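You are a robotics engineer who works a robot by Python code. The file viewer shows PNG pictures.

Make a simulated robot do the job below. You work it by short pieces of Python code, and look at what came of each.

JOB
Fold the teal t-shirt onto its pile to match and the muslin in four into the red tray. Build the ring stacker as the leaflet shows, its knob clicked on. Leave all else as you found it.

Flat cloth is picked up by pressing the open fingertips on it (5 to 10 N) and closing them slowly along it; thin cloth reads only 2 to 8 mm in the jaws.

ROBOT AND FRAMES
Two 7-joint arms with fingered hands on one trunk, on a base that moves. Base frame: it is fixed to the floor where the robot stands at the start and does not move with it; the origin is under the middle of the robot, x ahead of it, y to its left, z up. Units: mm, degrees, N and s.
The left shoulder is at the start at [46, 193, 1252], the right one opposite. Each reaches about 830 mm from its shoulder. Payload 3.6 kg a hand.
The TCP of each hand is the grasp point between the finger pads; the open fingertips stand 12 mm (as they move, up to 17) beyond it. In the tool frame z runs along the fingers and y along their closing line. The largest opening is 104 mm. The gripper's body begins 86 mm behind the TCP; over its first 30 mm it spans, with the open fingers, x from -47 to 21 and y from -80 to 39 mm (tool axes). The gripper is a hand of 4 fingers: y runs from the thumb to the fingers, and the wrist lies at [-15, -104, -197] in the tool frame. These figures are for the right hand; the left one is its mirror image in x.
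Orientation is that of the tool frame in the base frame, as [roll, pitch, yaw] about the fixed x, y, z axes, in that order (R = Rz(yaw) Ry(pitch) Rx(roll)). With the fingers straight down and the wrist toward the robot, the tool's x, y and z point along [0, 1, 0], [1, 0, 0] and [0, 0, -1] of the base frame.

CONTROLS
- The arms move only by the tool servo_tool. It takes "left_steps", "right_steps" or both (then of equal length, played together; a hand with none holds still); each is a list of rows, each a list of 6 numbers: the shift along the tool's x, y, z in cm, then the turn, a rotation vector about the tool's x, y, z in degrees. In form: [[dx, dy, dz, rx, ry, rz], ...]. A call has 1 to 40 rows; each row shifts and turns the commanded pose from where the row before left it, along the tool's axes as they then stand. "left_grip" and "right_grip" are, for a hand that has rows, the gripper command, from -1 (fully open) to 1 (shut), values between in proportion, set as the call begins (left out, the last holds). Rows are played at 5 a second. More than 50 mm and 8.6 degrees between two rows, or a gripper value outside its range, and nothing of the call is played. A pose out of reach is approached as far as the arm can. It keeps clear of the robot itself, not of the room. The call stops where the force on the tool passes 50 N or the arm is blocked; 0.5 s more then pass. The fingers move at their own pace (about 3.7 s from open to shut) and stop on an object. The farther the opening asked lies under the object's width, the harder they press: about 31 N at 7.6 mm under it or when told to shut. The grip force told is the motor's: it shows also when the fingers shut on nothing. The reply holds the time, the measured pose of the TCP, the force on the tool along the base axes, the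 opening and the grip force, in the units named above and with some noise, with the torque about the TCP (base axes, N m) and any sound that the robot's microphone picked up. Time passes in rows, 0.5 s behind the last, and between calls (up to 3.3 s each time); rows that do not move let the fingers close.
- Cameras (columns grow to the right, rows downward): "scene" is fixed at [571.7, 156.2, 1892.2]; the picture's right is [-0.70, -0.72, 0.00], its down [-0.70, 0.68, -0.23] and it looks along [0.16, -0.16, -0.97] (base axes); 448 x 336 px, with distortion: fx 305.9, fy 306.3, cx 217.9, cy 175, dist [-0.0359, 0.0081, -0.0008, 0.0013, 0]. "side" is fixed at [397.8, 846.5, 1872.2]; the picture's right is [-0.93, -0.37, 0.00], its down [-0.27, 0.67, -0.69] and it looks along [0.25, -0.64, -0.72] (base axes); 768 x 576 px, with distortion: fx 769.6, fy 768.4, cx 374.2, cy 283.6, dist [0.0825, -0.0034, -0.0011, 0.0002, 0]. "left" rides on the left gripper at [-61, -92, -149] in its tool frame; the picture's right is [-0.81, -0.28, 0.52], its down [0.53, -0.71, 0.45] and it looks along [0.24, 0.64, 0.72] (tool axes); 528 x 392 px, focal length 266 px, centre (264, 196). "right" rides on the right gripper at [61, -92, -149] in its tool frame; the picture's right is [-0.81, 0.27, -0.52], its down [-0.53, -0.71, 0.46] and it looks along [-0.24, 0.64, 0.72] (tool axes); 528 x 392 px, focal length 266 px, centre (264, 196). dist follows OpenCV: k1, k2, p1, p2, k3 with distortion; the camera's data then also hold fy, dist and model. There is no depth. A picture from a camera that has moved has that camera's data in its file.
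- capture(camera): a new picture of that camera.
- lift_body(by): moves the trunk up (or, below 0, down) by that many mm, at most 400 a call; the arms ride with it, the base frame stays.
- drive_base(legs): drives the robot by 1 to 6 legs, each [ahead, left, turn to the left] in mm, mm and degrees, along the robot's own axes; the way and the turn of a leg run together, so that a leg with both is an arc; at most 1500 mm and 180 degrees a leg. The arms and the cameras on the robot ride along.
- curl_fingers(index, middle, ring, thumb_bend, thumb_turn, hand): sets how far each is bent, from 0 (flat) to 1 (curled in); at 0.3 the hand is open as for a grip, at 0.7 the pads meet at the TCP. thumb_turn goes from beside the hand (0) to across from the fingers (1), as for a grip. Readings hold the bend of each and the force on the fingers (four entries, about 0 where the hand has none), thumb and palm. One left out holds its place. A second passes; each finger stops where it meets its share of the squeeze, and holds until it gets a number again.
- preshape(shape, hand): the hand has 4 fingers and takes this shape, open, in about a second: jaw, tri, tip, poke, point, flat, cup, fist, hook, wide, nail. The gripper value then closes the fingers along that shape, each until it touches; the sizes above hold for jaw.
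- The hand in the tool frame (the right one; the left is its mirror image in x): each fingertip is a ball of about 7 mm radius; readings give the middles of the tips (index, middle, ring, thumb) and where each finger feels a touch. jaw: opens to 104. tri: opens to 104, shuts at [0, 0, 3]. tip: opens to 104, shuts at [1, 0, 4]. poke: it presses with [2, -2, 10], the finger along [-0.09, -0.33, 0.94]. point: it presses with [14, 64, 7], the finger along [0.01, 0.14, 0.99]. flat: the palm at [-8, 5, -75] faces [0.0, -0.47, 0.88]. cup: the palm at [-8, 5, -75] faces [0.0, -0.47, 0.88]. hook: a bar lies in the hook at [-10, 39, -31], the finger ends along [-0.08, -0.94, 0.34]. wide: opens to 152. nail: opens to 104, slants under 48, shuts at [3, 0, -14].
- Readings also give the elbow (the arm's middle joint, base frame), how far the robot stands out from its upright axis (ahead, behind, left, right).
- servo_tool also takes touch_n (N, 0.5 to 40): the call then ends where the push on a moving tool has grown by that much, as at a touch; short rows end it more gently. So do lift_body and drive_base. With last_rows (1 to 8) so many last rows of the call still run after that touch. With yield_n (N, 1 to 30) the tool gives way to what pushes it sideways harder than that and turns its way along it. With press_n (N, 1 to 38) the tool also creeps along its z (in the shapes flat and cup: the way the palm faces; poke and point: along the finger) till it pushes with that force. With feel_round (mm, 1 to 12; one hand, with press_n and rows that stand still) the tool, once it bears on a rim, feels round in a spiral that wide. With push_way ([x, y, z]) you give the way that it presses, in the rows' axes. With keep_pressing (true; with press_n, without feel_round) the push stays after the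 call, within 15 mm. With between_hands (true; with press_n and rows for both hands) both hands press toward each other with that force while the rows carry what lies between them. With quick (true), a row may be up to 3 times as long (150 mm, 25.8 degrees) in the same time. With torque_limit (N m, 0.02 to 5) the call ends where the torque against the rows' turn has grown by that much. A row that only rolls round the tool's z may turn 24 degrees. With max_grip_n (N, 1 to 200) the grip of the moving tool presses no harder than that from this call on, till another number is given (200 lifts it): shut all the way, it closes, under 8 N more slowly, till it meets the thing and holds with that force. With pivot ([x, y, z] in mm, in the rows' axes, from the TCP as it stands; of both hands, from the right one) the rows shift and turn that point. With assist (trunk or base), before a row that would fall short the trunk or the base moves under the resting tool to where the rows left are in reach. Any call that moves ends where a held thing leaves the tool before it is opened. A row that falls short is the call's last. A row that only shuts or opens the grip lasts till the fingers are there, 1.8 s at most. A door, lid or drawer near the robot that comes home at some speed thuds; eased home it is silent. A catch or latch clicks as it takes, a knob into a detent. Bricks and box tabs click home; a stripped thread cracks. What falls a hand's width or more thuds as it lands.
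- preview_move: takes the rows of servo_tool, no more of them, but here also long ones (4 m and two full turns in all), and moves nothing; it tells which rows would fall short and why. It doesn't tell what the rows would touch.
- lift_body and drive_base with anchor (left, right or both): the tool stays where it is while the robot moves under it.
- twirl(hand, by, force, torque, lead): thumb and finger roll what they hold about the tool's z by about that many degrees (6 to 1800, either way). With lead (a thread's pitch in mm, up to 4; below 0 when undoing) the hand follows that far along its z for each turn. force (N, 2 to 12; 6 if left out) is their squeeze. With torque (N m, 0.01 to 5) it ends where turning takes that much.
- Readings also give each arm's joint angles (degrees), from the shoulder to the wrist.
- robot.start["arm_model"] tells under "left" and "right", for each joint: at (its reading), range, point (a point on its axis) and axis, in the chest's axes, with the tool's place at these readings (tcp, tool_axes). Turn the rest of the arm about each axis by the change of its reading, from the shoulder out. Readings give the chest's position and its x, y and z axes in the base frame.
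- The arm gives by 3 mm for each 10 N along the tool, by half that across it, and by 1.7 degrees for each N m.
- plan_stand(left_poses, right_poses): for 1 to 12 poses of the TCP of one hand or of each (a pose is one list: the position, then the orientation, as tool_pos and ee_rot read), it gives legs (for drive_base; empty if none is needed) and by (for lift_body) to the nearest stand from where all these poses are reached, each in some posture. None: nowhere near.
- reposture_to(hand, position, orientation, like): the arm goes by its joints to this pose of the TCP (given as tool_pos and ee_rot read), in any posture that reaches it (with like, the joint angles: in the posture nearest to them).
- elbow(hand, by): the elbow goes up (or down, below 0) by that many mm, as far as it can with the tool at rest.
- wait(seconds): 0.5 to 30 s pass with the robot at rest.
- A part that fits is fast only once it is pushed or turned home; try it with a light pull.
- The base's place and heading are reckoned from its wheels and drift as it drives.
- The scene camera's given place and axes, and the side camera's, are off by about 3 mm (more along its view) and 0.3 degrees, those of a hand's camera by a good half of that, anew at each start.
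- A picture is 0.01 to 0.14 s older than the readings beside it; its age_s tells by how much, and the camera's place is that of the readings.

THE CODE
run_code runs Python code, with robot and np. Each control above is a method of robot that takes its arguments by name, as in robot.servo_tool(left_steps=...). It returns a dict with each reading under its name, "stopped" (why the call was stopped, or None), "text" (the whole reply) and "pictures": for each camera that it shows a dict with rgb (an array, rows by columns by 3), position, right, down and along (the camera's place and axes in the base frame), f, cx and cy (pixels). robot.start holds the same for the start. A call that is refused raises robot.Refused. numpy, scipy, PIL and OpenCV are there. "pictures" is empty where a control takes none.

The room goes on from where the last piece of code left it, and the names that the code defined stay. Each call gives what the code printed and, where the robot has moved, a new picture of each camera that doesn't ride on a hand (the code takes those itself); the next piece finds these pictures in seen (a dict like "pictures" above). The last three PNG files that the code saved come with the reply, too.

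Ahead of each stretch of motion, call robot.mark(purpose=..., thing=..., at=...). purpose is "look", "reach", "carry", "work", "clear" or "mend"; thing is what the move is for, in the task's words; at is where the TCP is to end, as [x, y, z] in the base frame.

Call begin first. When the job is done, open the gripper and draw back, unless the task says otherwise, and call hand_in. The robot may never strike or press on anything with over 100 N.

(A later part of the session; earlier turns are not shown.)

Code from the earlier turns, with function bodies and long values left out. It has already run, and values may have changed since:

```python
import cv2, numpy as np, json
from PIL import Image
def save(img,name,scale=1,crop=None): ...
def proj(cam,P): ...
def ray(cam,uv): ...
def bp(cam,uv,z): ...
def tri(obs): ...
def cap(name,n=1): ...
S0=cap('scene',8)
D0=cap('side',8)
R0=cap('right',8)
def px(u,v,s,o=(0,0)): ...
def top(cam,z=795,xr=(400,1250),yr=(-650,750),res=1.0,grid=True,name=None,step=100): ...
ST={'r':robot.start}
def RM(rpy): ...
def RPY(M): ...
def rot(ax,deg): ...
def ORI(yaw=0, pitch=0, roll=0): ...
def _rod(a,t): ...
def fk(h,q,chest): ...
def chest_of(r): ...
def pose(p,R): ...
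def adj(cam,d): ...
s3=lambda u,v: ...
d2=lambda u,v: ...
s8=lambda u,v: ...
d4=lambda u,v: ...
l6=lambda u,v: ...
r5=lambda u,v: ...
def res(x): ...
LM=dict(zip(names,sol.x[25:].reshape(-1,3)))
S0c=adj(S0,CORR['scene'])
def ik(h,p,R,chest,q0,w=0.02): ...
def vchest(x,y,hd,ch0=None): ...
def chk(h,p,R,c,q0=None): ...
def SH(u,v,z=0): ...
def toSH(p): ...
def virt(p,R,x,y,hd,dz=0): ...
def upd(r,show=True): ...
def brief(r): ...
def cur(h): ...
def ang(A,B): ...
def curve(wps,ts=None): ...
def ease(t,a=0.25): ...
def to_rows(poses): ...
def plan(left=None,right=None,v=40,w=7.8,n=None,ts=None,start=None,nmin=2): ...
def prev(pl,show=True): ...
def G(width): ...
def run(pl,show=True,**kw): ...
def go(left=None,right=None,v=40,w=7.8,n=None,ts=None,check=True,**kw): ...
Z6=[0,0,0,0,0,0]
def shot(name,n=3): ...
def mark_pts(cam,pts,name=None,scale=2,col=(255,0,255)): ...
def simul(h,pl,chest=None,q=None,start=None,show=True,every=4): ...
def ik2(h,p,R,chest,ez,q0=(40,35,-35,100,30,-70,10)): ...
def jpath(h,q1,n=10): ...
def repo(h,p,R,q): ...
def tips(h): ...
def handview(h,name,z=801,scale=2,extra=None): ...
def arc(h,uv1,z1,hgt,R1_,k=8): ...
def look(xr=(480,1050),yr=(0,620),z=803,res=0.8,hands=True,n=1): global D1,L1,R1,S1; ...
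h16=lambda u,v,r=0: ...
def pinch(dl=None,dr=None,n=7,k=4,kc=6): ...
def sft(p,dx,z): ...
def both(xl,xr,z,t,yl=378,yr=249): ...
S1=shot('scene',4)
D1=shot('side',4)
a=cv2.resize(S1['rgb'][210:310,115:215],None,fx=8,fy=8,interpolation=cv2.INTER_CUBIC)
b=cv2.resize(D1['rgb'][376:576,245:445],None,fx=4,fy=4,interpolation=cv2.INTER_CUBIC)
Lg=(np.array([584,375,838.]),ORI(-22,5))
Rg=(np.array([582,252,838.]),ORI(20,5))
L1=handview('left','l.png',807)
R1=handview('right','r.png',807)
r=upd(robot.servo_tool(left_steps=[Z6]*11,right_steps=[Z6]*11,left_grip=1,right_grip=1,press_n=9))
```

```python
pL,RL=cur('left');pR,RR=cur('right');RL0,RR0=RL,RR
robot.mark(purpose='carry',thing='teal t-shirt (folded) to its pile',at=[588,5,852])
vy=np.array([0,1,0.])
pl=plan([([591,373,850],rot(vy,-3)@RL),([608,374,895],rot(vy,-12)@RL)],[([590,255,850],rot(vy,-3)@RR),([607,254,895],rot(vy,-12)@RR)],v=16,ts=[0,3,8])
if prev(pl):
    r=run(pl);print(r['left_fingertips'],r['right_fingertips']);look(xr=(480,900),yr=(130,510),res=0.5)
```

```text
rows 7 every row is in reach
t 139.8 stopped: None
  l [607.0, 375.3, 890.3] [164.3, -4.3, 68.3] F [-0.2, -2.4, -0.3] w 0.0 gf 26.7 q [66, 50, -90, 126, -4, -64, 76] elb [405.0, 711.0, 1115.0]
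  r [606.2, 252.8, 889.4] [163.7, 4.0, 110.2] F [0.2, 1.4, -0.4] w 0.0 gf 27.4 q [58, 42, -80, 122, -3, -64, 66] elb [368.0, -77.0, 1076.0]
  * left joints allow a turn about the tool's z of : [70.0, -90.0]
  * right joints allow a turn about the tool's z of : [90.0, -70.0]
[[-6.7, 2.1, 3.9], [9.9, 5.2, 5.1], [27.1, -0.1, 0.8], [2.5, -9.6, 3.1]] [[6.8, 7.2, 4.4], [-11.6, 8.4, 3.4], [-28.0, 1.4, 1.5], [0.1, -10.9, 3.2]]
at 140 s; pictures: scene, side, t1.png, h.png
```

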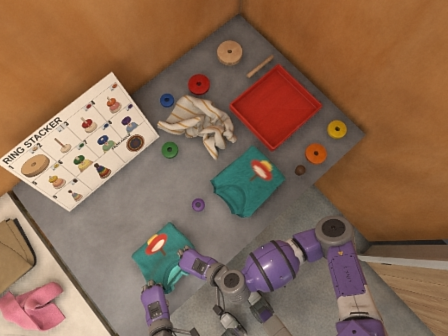

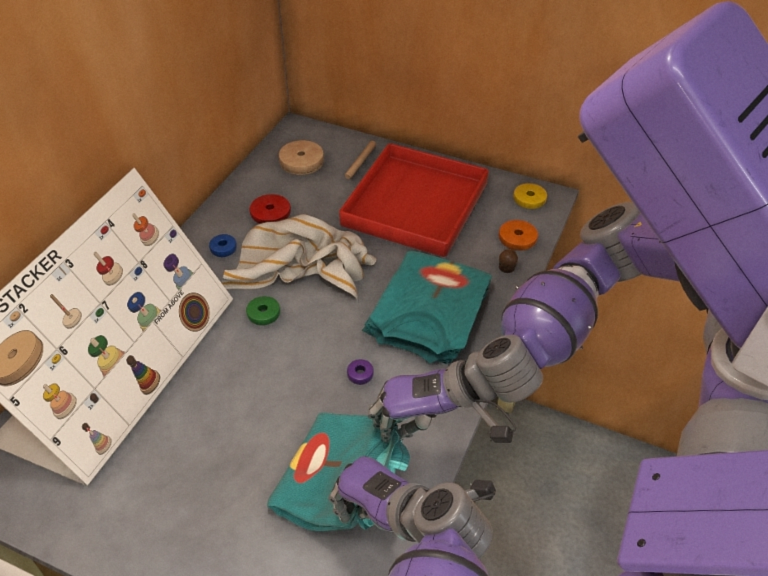

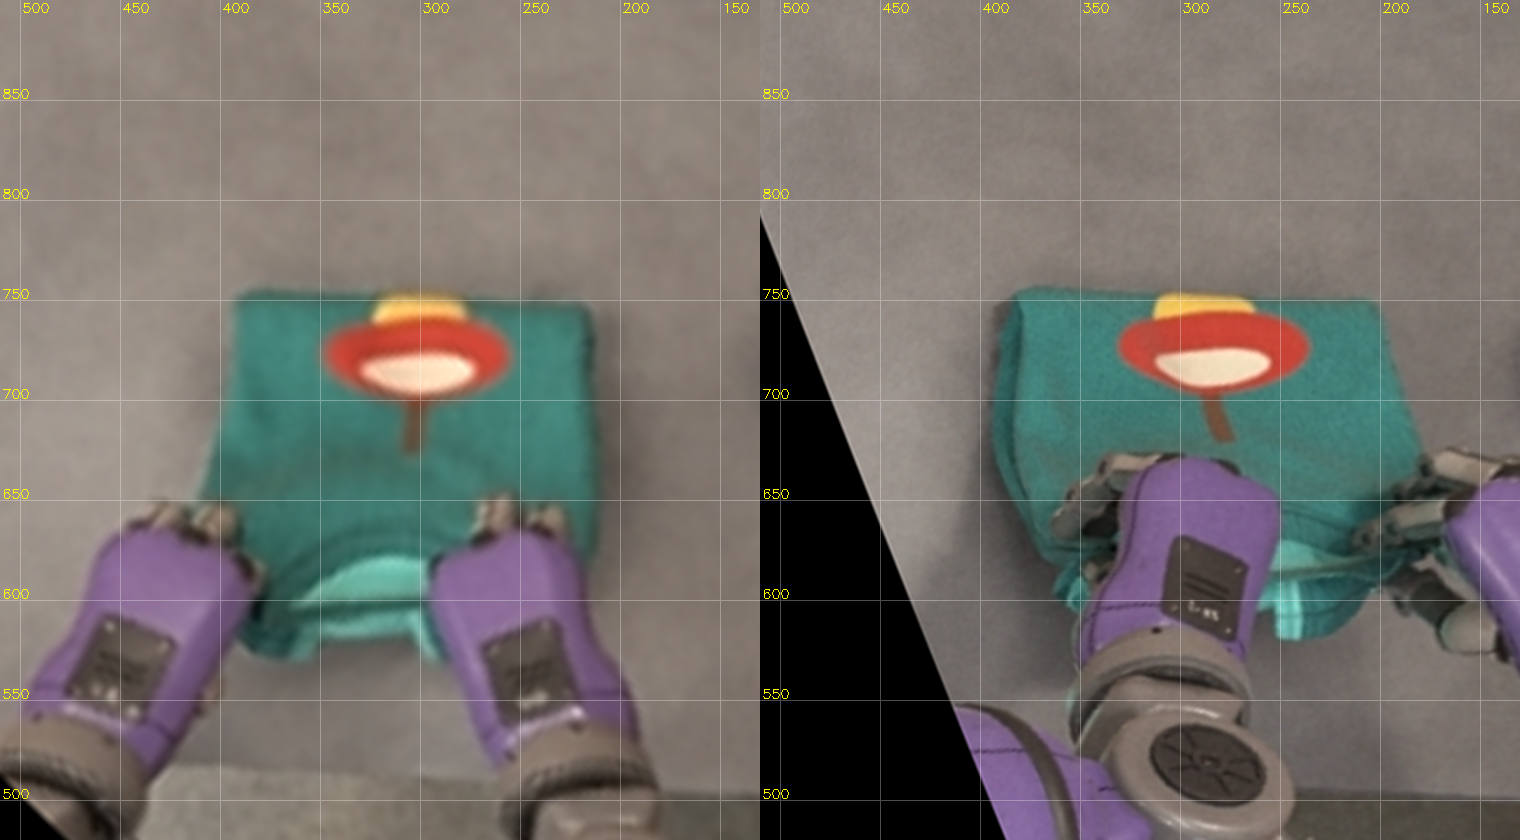

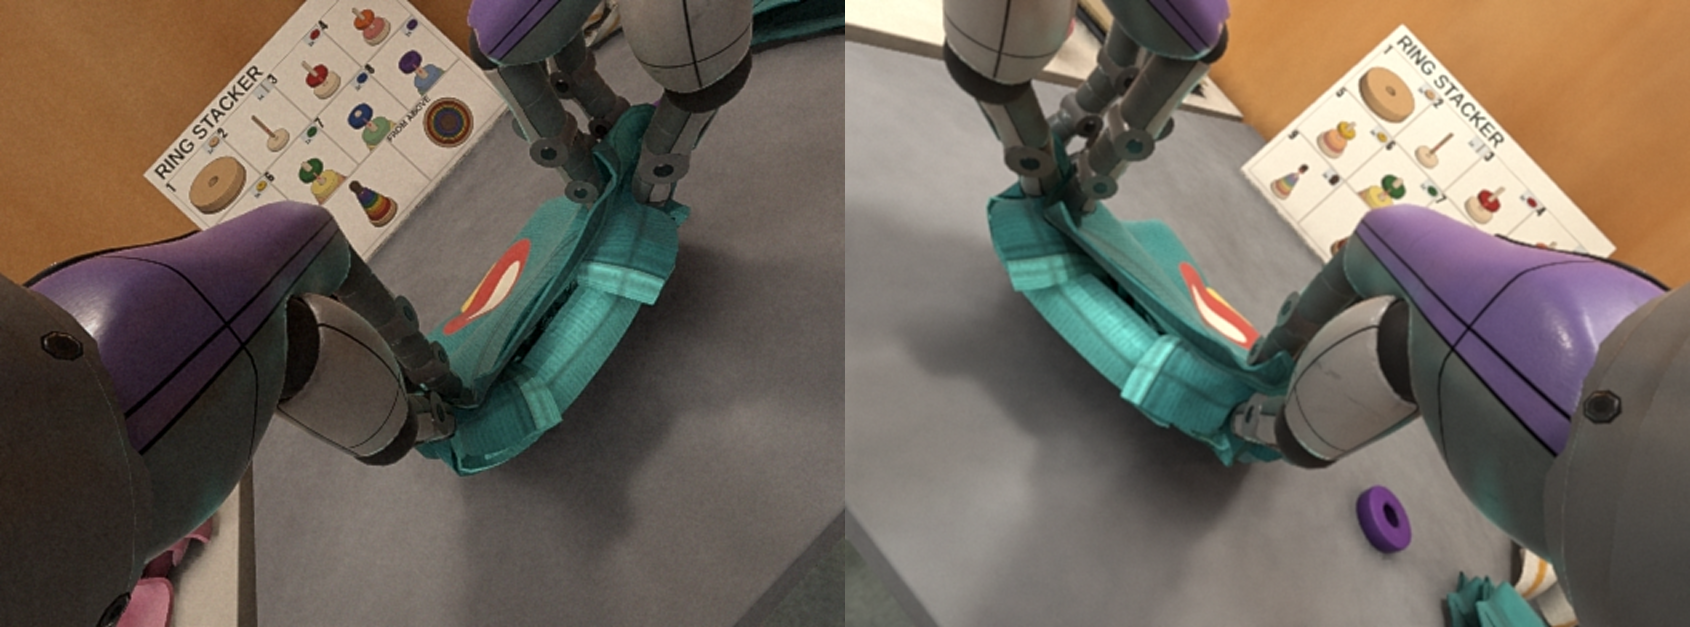

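```python
def pk(c,yaw,pitch,half=61.5):
    M=rot([0,0,1],yaw);c=np.array(c,float);T=rot(vy,-pitch)
    return (c+M@[0,half,0],M@T@RL0),(c+M@[0,-half,0],M@T@RR0)
def go2plan(W,**kw): return plan([w[0] for w in W],[w[1] for w in W],**kw)
pl=go2plan([pk([640,314,965],0,28),pk([675,314,1040],0,42)],v=25)
prev(pl);ql,el=simul('left',pl,every=20);qr,er=simul('right',pl,every=20)
bx,by,bh=ST['r']['robot x, y, heading'];nb=(292,285,-45)
def moved(p,R=None):
    M=rot([0,0,1],nb[2]-bh);q=M@(np.array(p)-[bx,by,0])+[nb[0],nb[1],0]
    return q if R is None else (q,M@R)
cp,cR=chest_of(ST['r']);c2=moved(cp,cR)
st={'left':moved(*el),'right':moved(*er)};print(st['left'][0],st['right'][0])
W=[pk([650,-120,1038],-80,42),pk([648,-158,1015],-90,40),pk([649,-110,950],-90,30),pk([650,-50,890],-90,15),pk([650,-20,856],-90,5)]
pl2=plan([w[0] for w in W],[w[1] for w in W],v=25,start=st)
simul('left',pl2,c2,ql,st['left']);simul('right',pl2,c2,qr,st['right']);
```

```text
rows 10 every row is in reach
l 0 [609. 375. 894.] [ 66.  50. -89. 126.  -4. -64.  76.] 0.0 [ 405.  712. 1115.]
l 9 [ 675.  376. 1040.] [ 70.  51. -85. 132. -26. -68.  75.] 0.0 [ 412.  718. 1134.]
r 0 [608. 253. 893.] [ 58.  42. -80. 123.  -3. -64.  66.] 0.0 [ 368.  -78. 1076.]
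r 9 [ 675.  252. 1040.] [ 62.  42. -75. 128. -25. -64.  67.] 0.0 [ 381.  -81. 1092.]
[ 707.39692415    1.17249005 1040.        ] [ 624.93445002  -90.09053839 1040.        ]
l 0 [7.07e+02 1.00e+00 1.04e+03] [ 70.  52. -85. 132. -26. -68.  75.] 0.0 [ 742.  432. 1135.]
l 4 [ 709.  -10. 1040.] [ 72.  54. -85. 130. -26. -58.  76.] 0.0 [ 745.  440. 1145.]
l 8 [ 710.  -45. 1040.] [ 76.  54. -85. 121. -25. -36.  79.] 0.0 [ 751.  435. 1159.]
l 12 [ 711.  -99. 1038.] [ 79.  47. -82. 104. -27.  -9.  81.] 0.0 [ 753.  398. 1157.]
l 16 [ 710. -156. 1007.] [ 80.  34. -80.  79. -27.  15.  80.] 0.0 [ 741.  327. 1144.]
l 20 [ 711. -101.  940.] [ 83.  39. -92.  83. -28.  13.  85.] 0.0 [ 751.  351. 1158.]
l 24 [712. -46. 886.] [  94.   40. -112.   85.  -29.   12.   96.] 0.0 [ 761.  349. 1193.]
l 28 [712. -23. 859.] [  99.   37. -122.   84.  -29.   12.  102.] 0.0 [ 762.  333. 1210.]
l 30 [712. -20. 856.] [ 100.   37. -123.   84.  -29.   13.  103.] 0.0 [ 762.  330. 1212.]
r 0 [ 625.  -90. 1040.] [ 62.  42. -75. 128. -25. -64.  67.] 0.0 [ 184. -140. 1092.]
r 4 [ 616.  -92. 1040.] [ 61.  39. -75. 129. -28. -73.  66.] 0.0 [ 193. -132. 1081.]
r 8 [ 602. -103. 1040.] [ 59.  33. -74. 128. -33. -89.  64.] 0.0 [ 219. -114. 1060.]
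r 12 [ 591. -126. 1038.] [  58.   25.  -72.  121.  -38. -103.   63.] 0.0 [ 252.  -95. 1047.]
r 16 [ 587. -156. 1007.] [  57.   20.  -69.  110.  -38. -108.   67.] 0.0 [ 271.  -79. 1038.]
r 20 [ 588. -101.  940.] [  50.   15.  -69.  107.  -35. -108.   73.] 0.0 [ 272.  -42. 1011.]
r 24 [588. -46. 886.] [  44.   11.  -66.  106.  -28. -106.   77.] 0.0 [269.  -9. 991.]
r 28 [588. -23. 859.] [  41.   10.  -64.  104.  -23. -103.   79.] 0.0 [264.   4. 984.]
r 30 [588. -20. 856.] [  41.   10.  -63.  104.  -23. -103.   80.] 0.0 [263.   6. 983.]
at 140 s; pictures: scene, side
```

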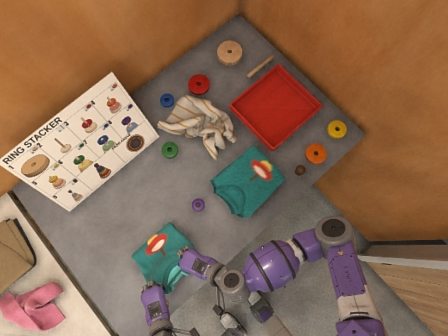

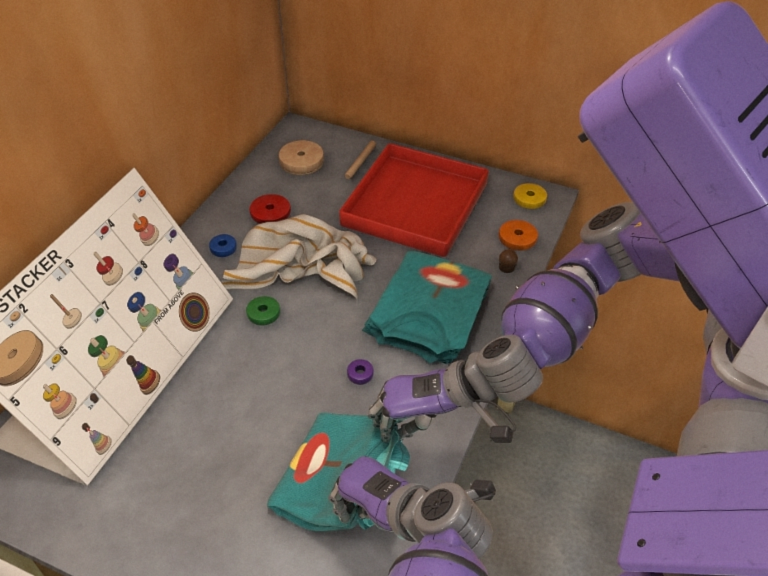

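```python
def leg_to(x,y,hd):
    bx,by,bh=ST['r']['robot x, y, heading'];th=hd-bh
    d=rot([0,0,1],-(bh+th/2))@[x-bx,y-by,0];s=np.sinc(np.radians(th)/2/np.pi)
    return [float(d[0]/s),float(d[1]/s),float(th)]
r=run(pl)
if not r['stopped']:
    r=upd(robot.drive_base(legs=[leg_to(*nb)]));print(r['robot x, y, heading'],r['left_fingertips'],r['right_fingertips'])
    look(xr=(480,900),yr=(-300,200),res=0.6,z=835)
```

```text
t 142.2 stopped: None
  l [674.3, 375.5, 1039.9] [134.4, -14.5, 73.3] F [-1.1, -3.2, -0.2] w 0.0 gf 27.0 q [70, 52, -85, 132, -27, -68, 75] elb [412.0, 718.0, 1132.0]
  r [675.0, 252.1, 1040.3] [134.1, 13.3, 105.5] F [0.9, 0.4, -0.2] w 0.0 gf 27.6 q [64, 42, -77, 128, -26, -65, 67] elb [384.0, -82.0, 1095.0]
  * left joints allow a turn about the tool's z of : [90.0, -100.0]
  * right joints allow a turn about the tool's z of : [120.0, -100.0]
t 145.1 stopped: None
  l [705.0, 2.0, 1040.5] [134.4, -14.5, 31.1] F [-3.7, -1.7, 0.1] w 0.0 gf 26.9 q [70, 51, -85, 133, -27, -69, 75] elb [742.0, 432.0, 1132.0]
  r [621.9, -89.3, 1040.1] [134.1, 13.3, 63.3] F [0.6, -0.2, -0.6] w 0.0 gf 26.7 q [64, 42, -77, 129, -26, -65, 67] elb [182.0, -141.0, 1095.0]
[294.6, 287.2, -45.1] [[-6.7, 2.1, 3.9], [10.2, 3.6, 6.9], [27.1, -0.1, 0.8], [0.9, -9.2, 2.3]] [[6.7, 6.0, 4.7], [-9.2, 9.4, 4.8], [-27.9, 0.2, 0.0], [-0.6, -10.2, 3.1]]
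at 146 s; pictures: scene, side, t1.png, h.png
```

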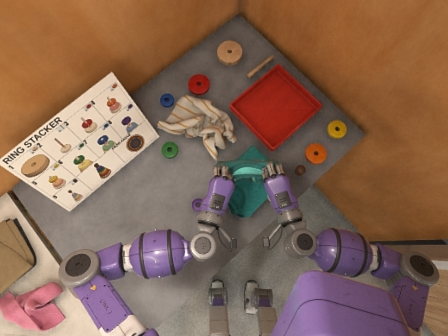

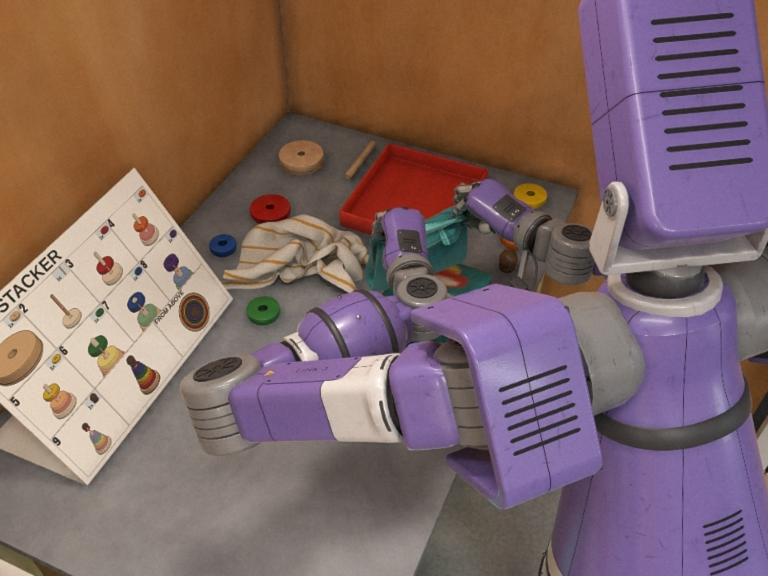

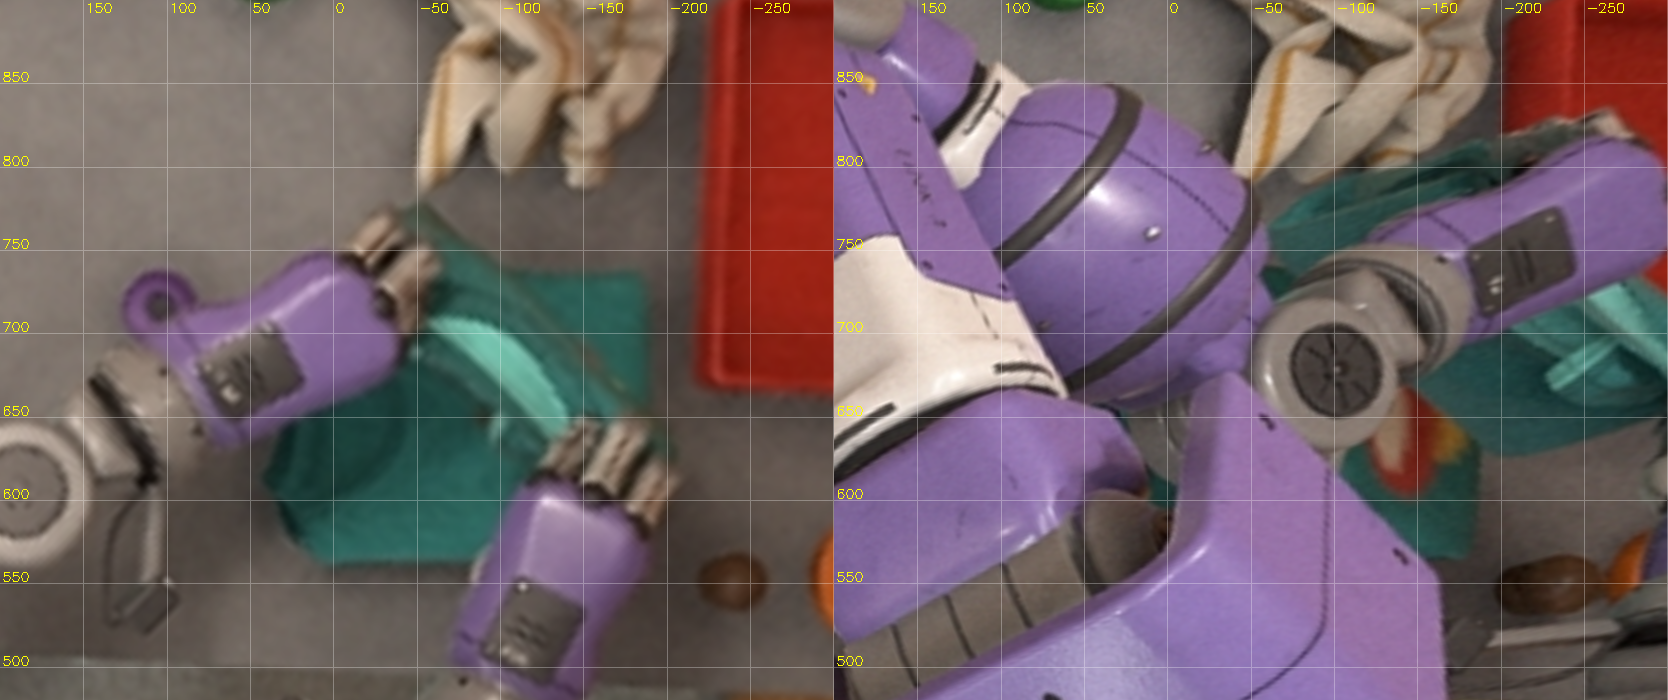

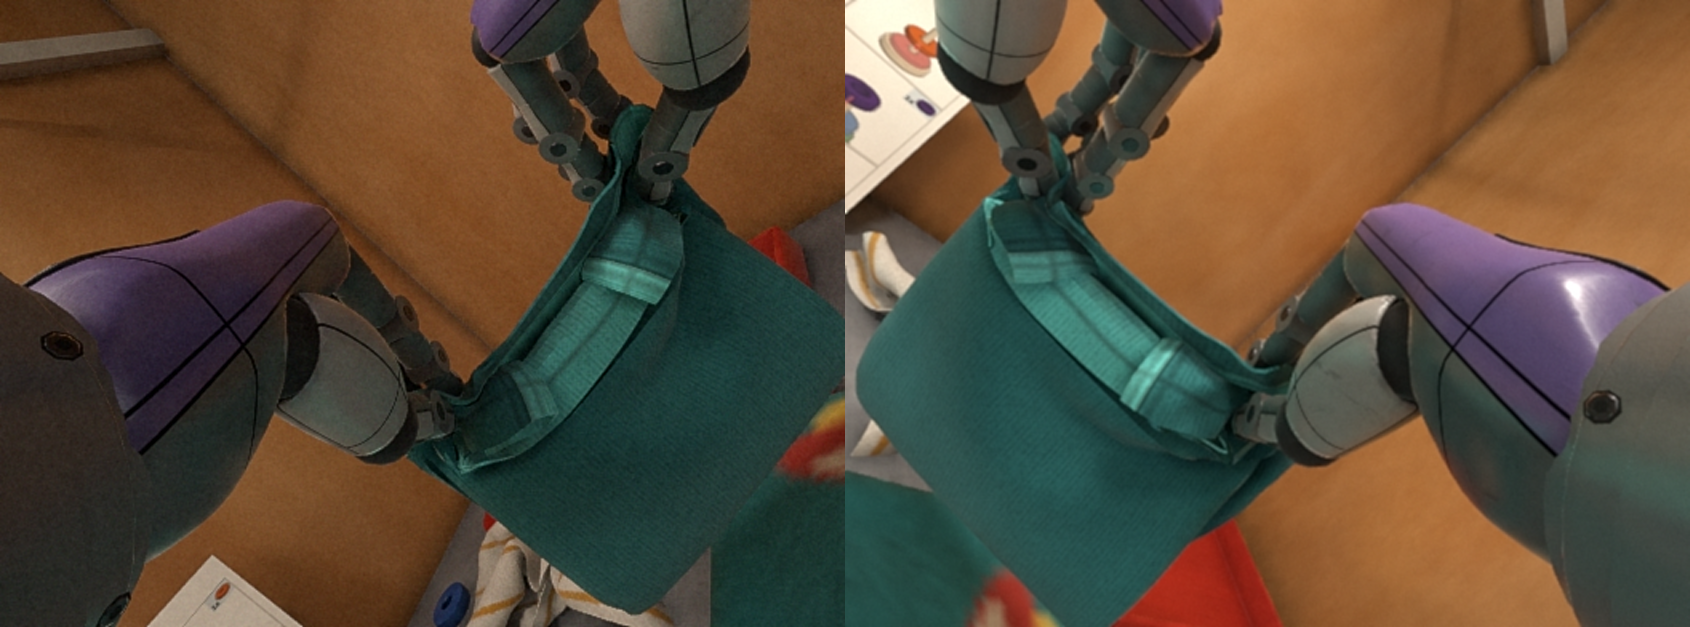

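```python
print('bottom left',tri([(L1,h16(636,612)),(R1,h16(857,392,1))]))
print('blue',(bp(L1,h16(447,604),813)-LM['blue']).round(1))
print('lfTR',proj(L1,LM['lfTR'])*1.6, 'obs 213,556')
T=np.vstack([tips('left'),tips('right')])
im=mark_pts(S1,{i:t for i,t in enumerate(T)},scale=8)
Image.fromarray(im[1100:1700,1500:2500]).save('t1.png')
a=top(L1,z=835,xr=(500,1150),yr=(-450,100),res=0.7,step=50);b=top(R1,z=835,xr=(500,1150),yr=(-450,100),res=0.7,step=50)
Image.fromarray(np.hstack([a,b])).save('t2.png')
top(S0c,z=835,xr=(500,1150),yr=(-450,100),res=0.7,step=50,name='t3.png');
```

```text
bottom left (array([733.2,  -8. , 892.3]), array([0.3, 0.3]))
blue [3.  6.6 0.1]
lfTR [[218.10015705 552.11623984]] obs 213,556
at 146 s; pictures: t1.png, t2.png, t3.png
```

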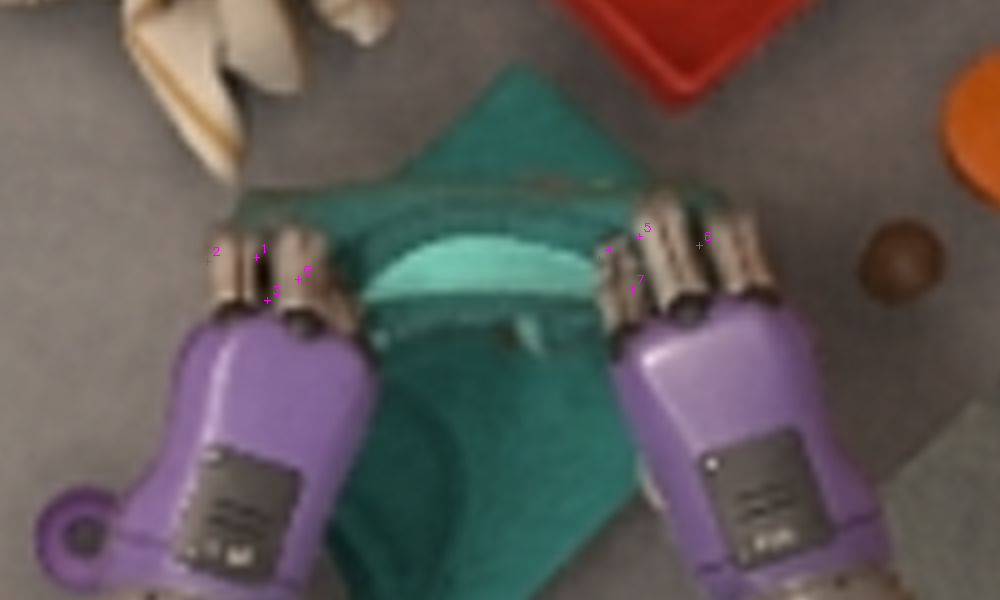

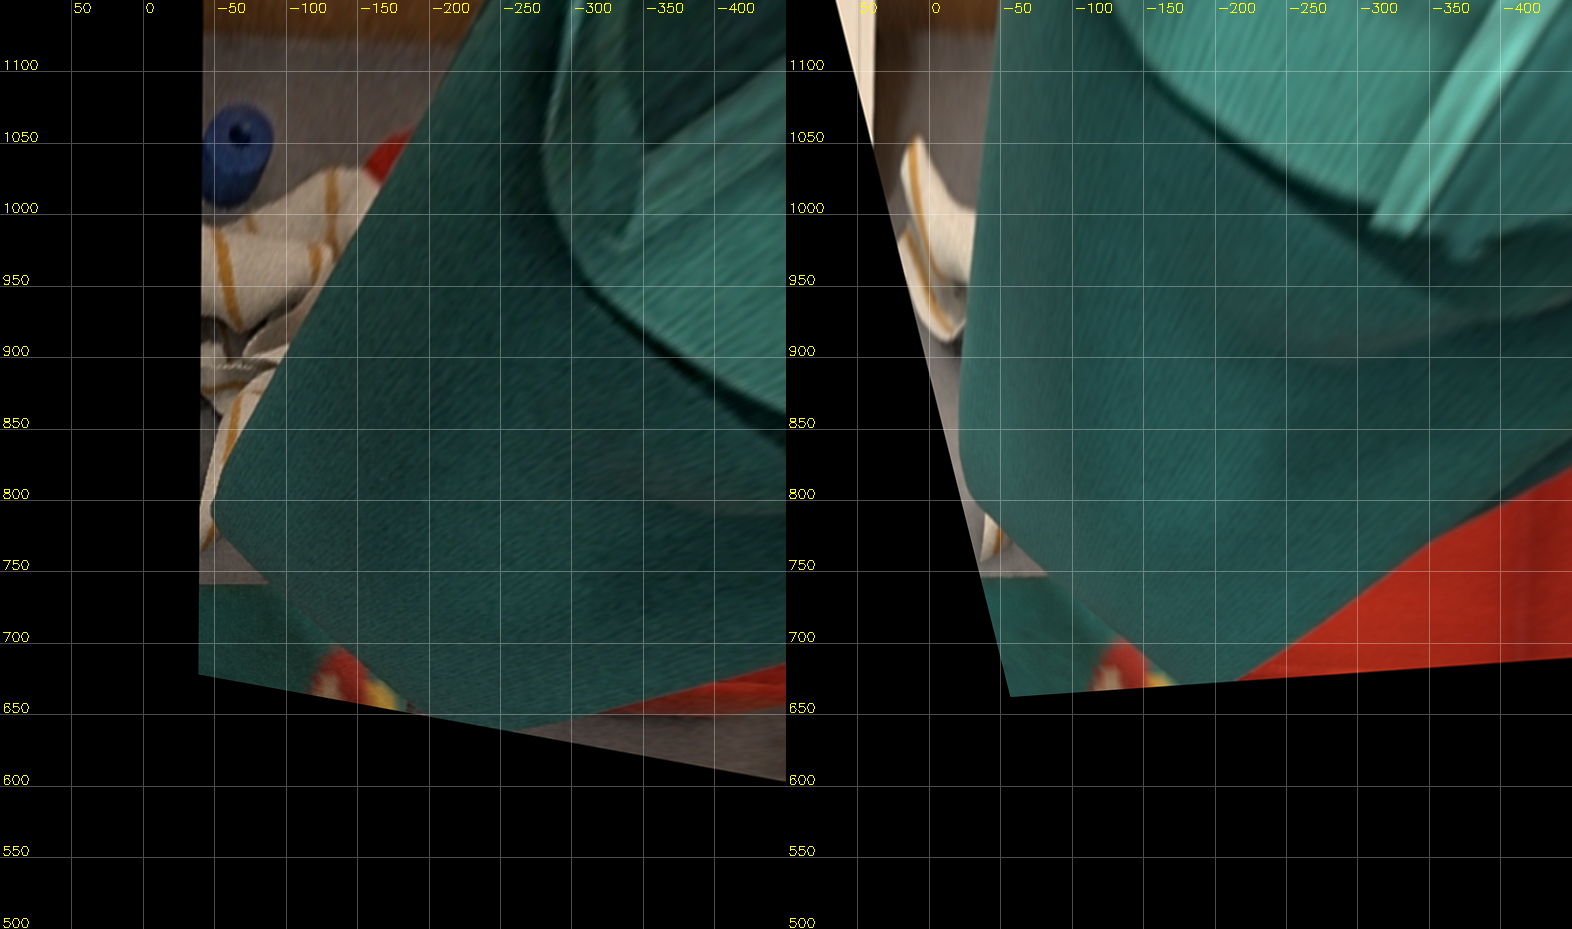

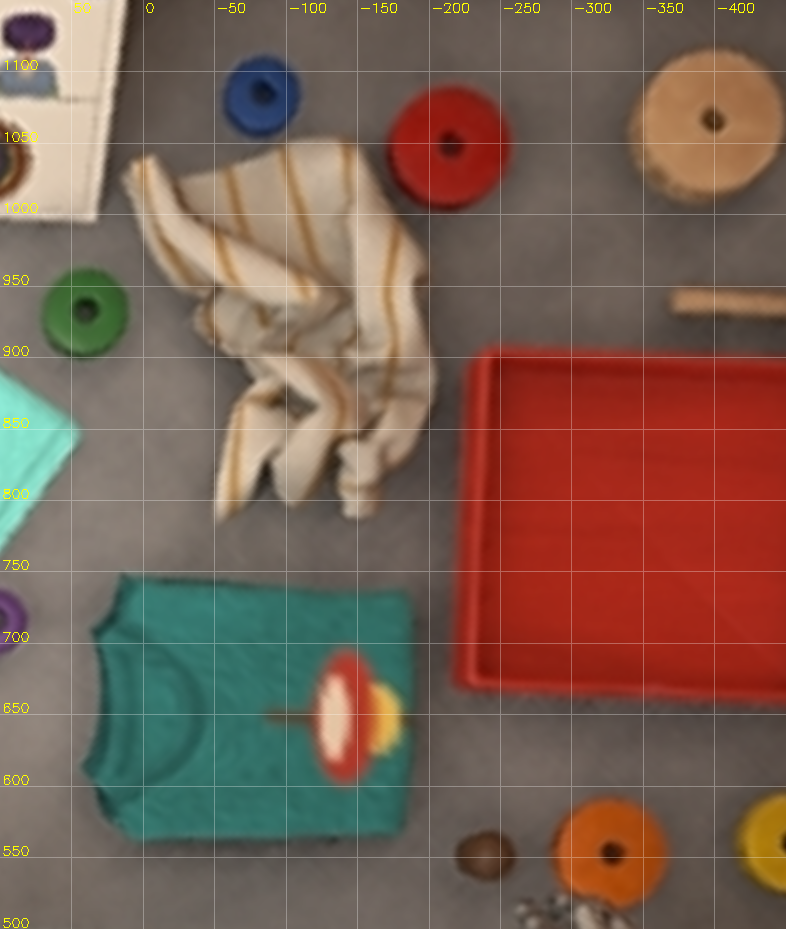

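```python
W=[pk([660,-105,1035],-72,42),pk([658,-150,1008],-91,40),pk([658,-140,990],-91,37),pk([659,-96,968],-91,29),pk([660,-42,915],-91,16),pk([660,-17,878],-91,6),pk([660,-19,854],-91,2)]
pl=go2plan(W,v=20)
ok=prev(pl)
if ok:
    r=run(pl);print(r['left_fingertips'],r['right_fingertips']);look(xr=(480,850),yr=(-280,150),res=0.55,z=850)
```

```text
rows 34 every row is in reach
t 152.7 stopped: None
  l [721.5, -20.2, 860.7] [172.4, -0.8, -23.0] F [-0.6, 2.9, 16.0] w 0.0 gf 26.7 q [100, 36, -122, 80, -35, 18, 110] elb [761.0, 323.0, 1215.0]
  r [600.1, -16.9, 862.0] [172.0, 0.0, 19.2] F [2.1, 1.0, 17.0] w 0.0 gf 26.6 q [37, 4, -55, 103, -26, -100, 73] elb [270.0, 39.0, 973.0]
  * left joints allow a turn about the tool's z of : [70.0, -210.0]
  * right joints allow a turn about the tool's z of : [50.0, -270.0]
[[-6.7, 2.1, 3.9], [9.8, 4.1, 4.6], [27.1, -0.1, 0.8], [0.9, -9.2, 2.3]] [[7.7, 2.6, 4.2], [-9.8, 8.3, 5.4], [-28.3, -1.0, 0.4], [-3.2, -10.5, 3.1]]
at 156 s; pictures: scene, side, t1.png, h.png
```

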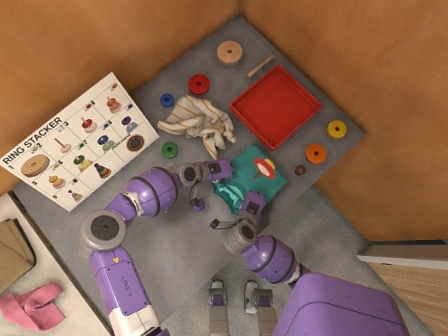

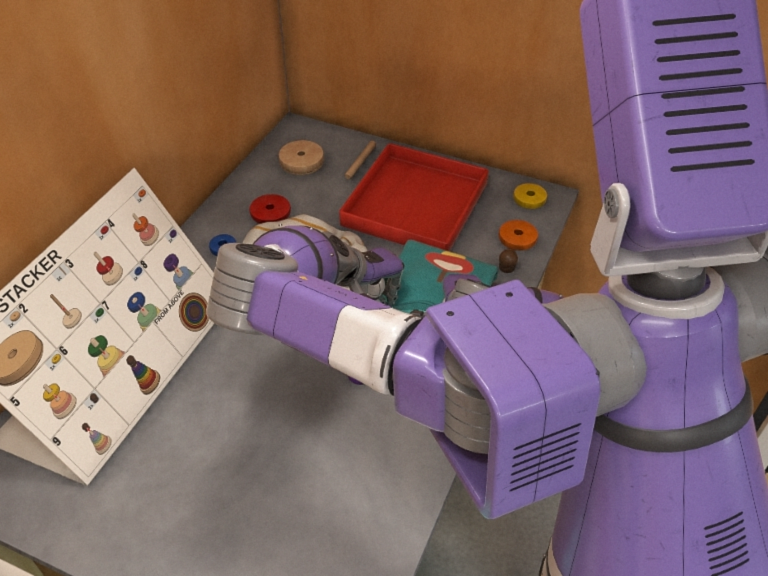

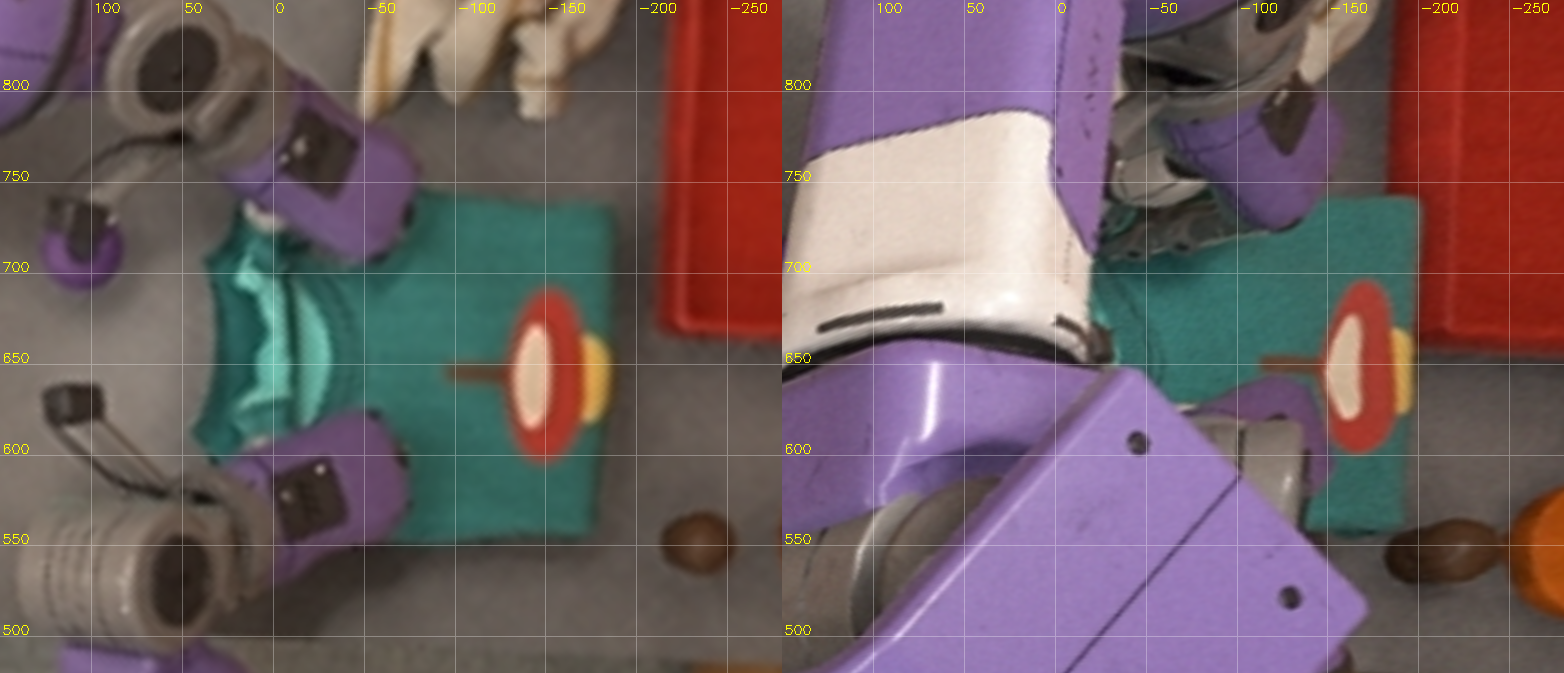

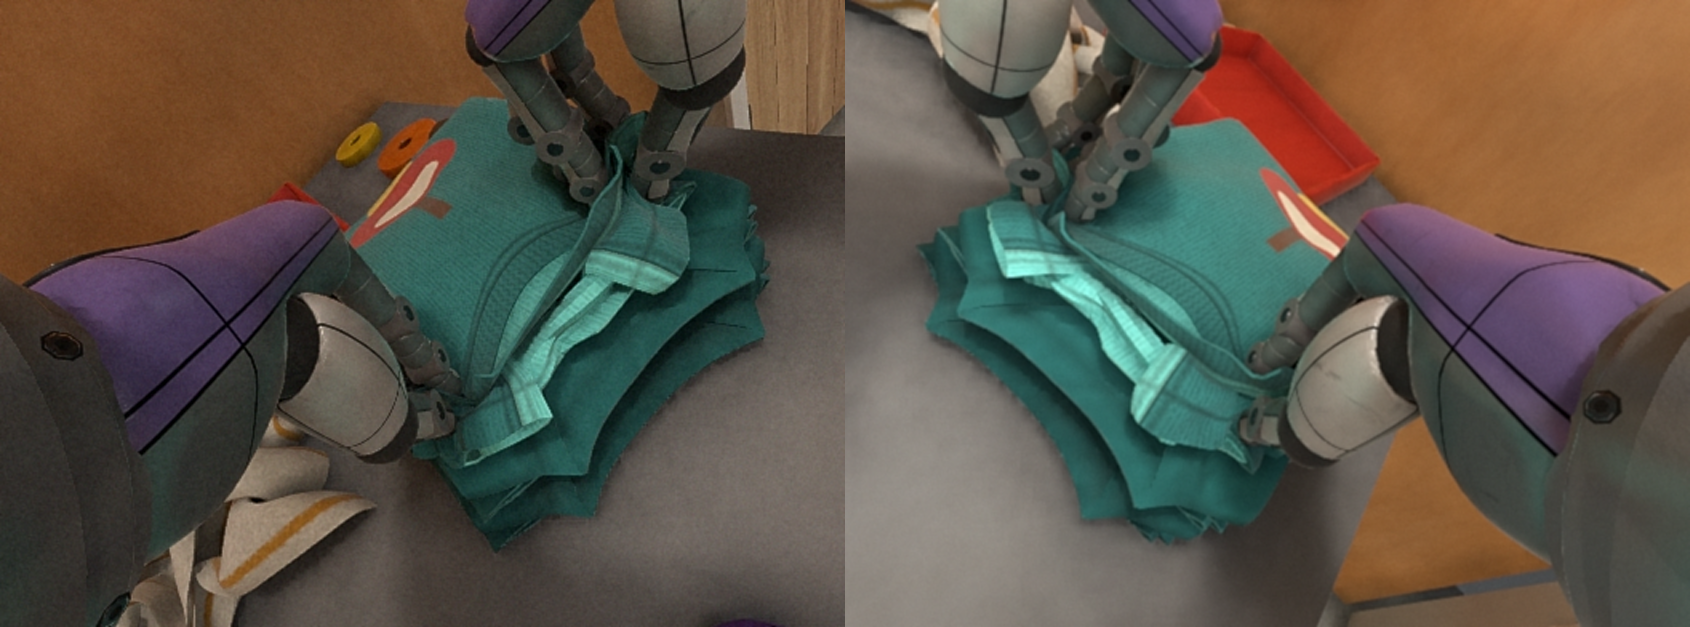

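```python
robot.mark(purpose='clear',thing='teal t-shirt',at=[600,70,915])
# commanded pose is the planned one (hands were held up by the pile)
stt=dict(zip(('left','right'),pk([660,-19,854],-91,2)))
W=[pk([660,-17,863],-91,2),pk([660,-6,866],-91,0),pk([660,15,868],-91,0),pk([660,45,872],-91,0),pk([660,70,915],-91,0)]
pl=plan([w[0] for w in W],[w[1] for w in W],ts=[0,2,5,8,11,16],n=18,start=stt)
if prev(pl):
    r=run(pl,left_grip=G(30),right_grip=G(30));look(xr=(480,850),yr=(-280,150),res=0.55,z=855)
```

```text
rows 18 every row is in reach
t 163.7 stopped: None
  l [721.5, 68.5, 915.6] [174.3, -0.1, -23.1] F [0.3, -0.4, 0.4] w 29.9 gf 0.1 q [119, 50, -137, 102, -39, 16, 115] elb [772.0, 402.0, 1283.0]
  r [598.6, 70.7, 914.9] [174.3, -0.5, 19.2] F [-0.1, 0.0, 0.1] w 28.1 gf 0.1 q [35, -5, -61, 109, -33, -115, 70] elb [301.0, 85.0, 973.0]
  * left joints allow a turn about the tool's z of : [340.0, -10.0]
  * right joints allow a turn about the tool's z of : [10.0, -290.0]
at 164 s; pictures: scene, side, t1.png, h.png
```

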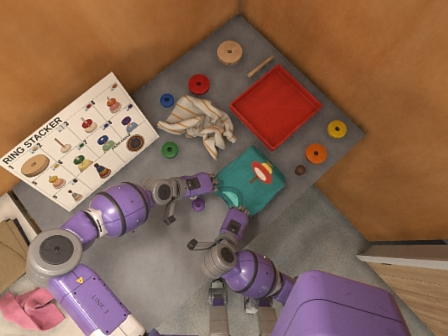

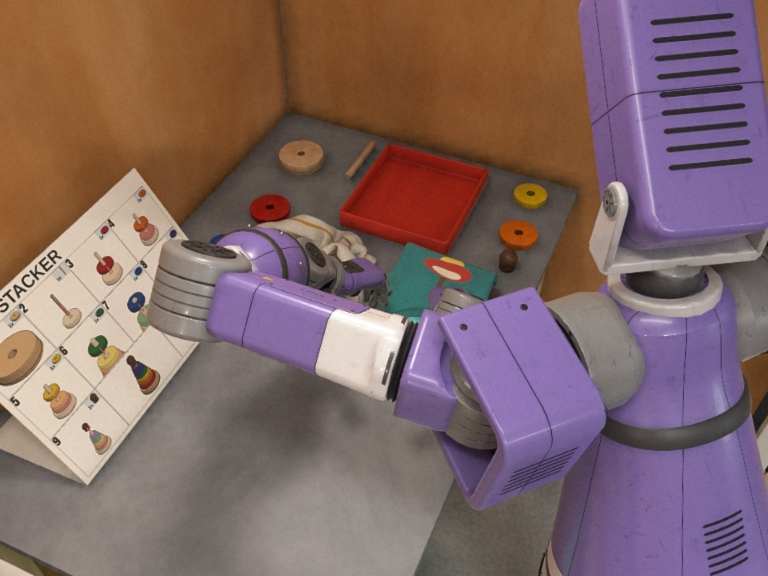

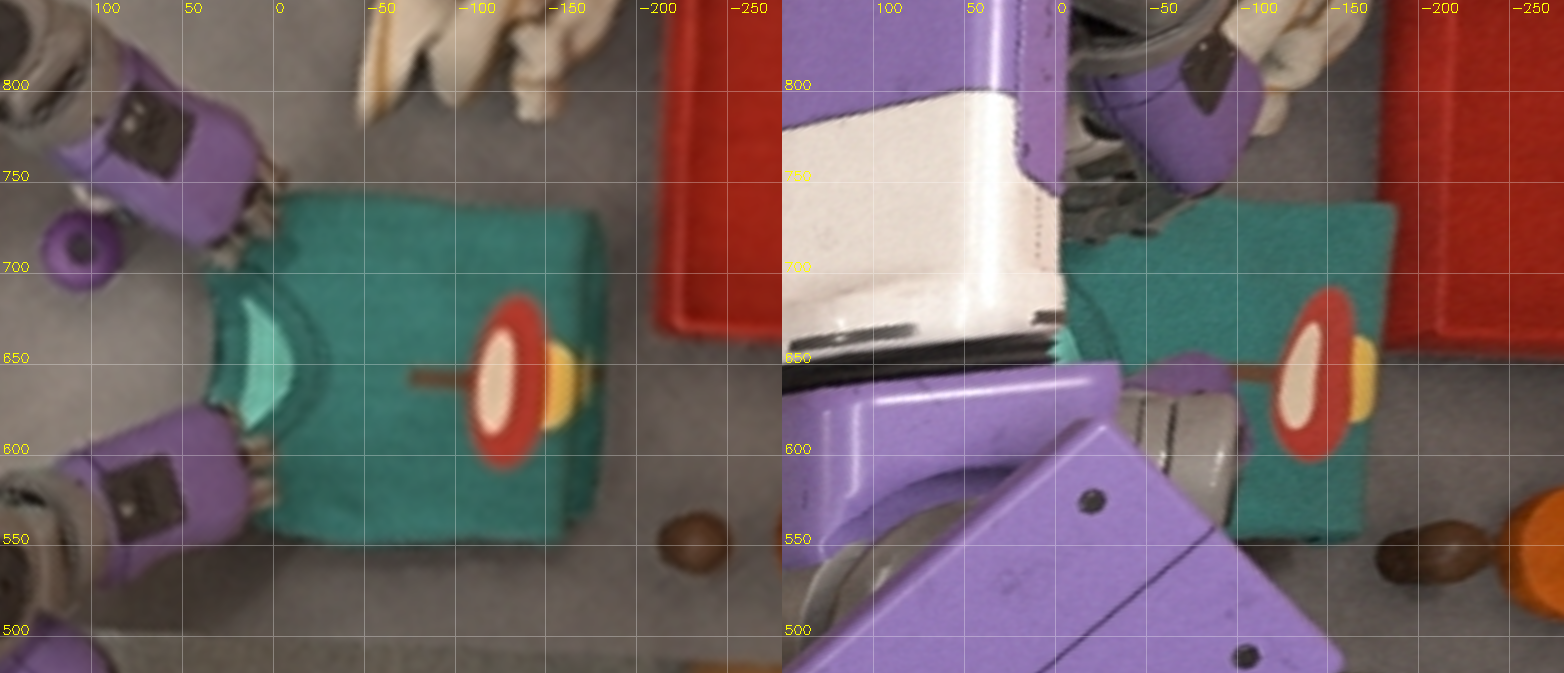

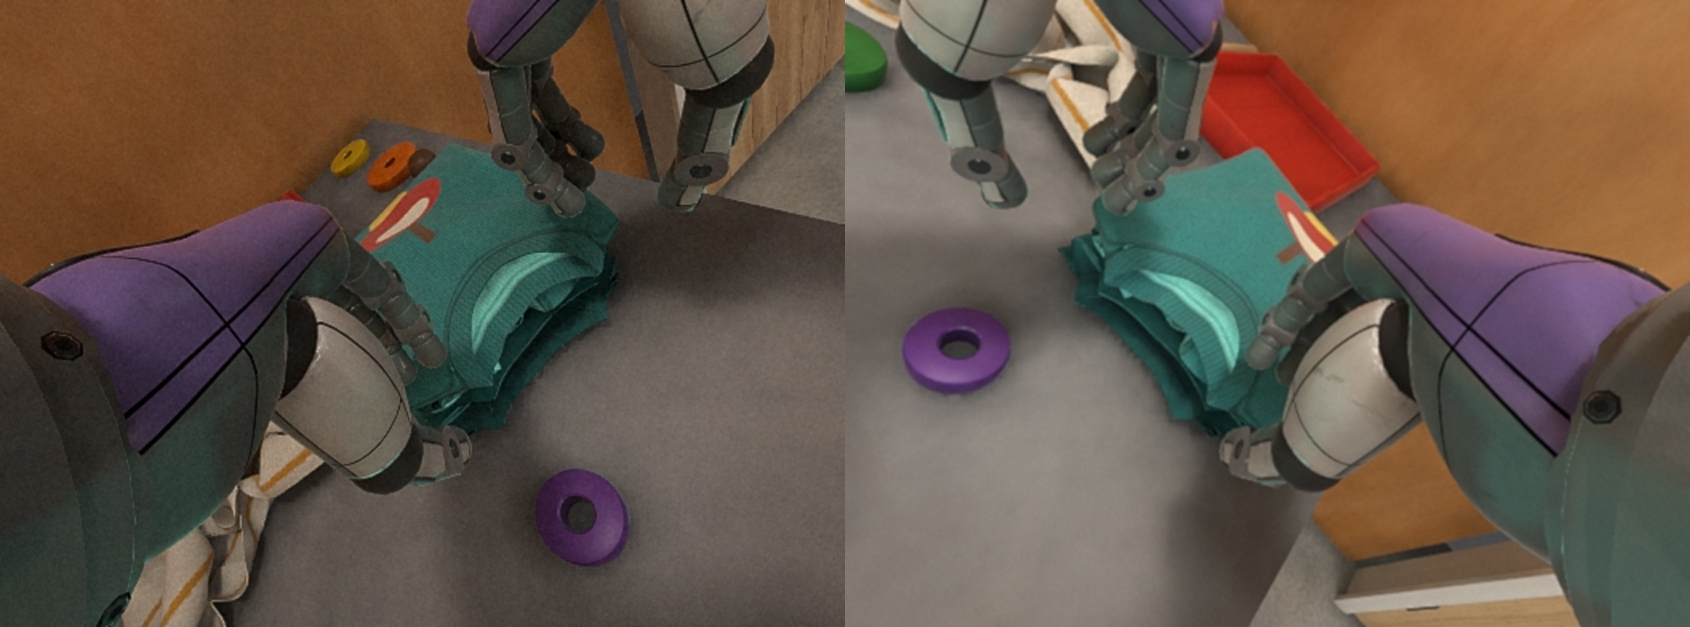

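```python
def sharp(im,k=1.0,s=2.5):
    b=cv2.GaussianBlur(im,(0,0),s);return cv2.addWeighted(im,1+k,b,-k,0)
def zoom(cam,crop,s,gain=1.0,k=0.8):
    x0,y0,x1,y1=crop;im=cv2.resize(cam['rgb'][y0:y1,x0:x1],None,fx=s,fy=s,interpolation=cv2.INTER_LANCZOS4)
    return np.clip(sharp(im,k,s*0.8).astype(float)*gain,0,255).astype(np.uint8)
Image.fromarray(zoom(D0,(212,200,388,312),8,1.25)).save('t1.png')
Image.fromarray(zoom(R0,(180,0,310,112),9,1.15)).save('t2.png')
Image.fromarray(zoom(S0,(150,88,245,168),12,1.15)).save('t3.png')
```

```text
at 164 s; pictures: t1.png, t2.png, t3.png
```

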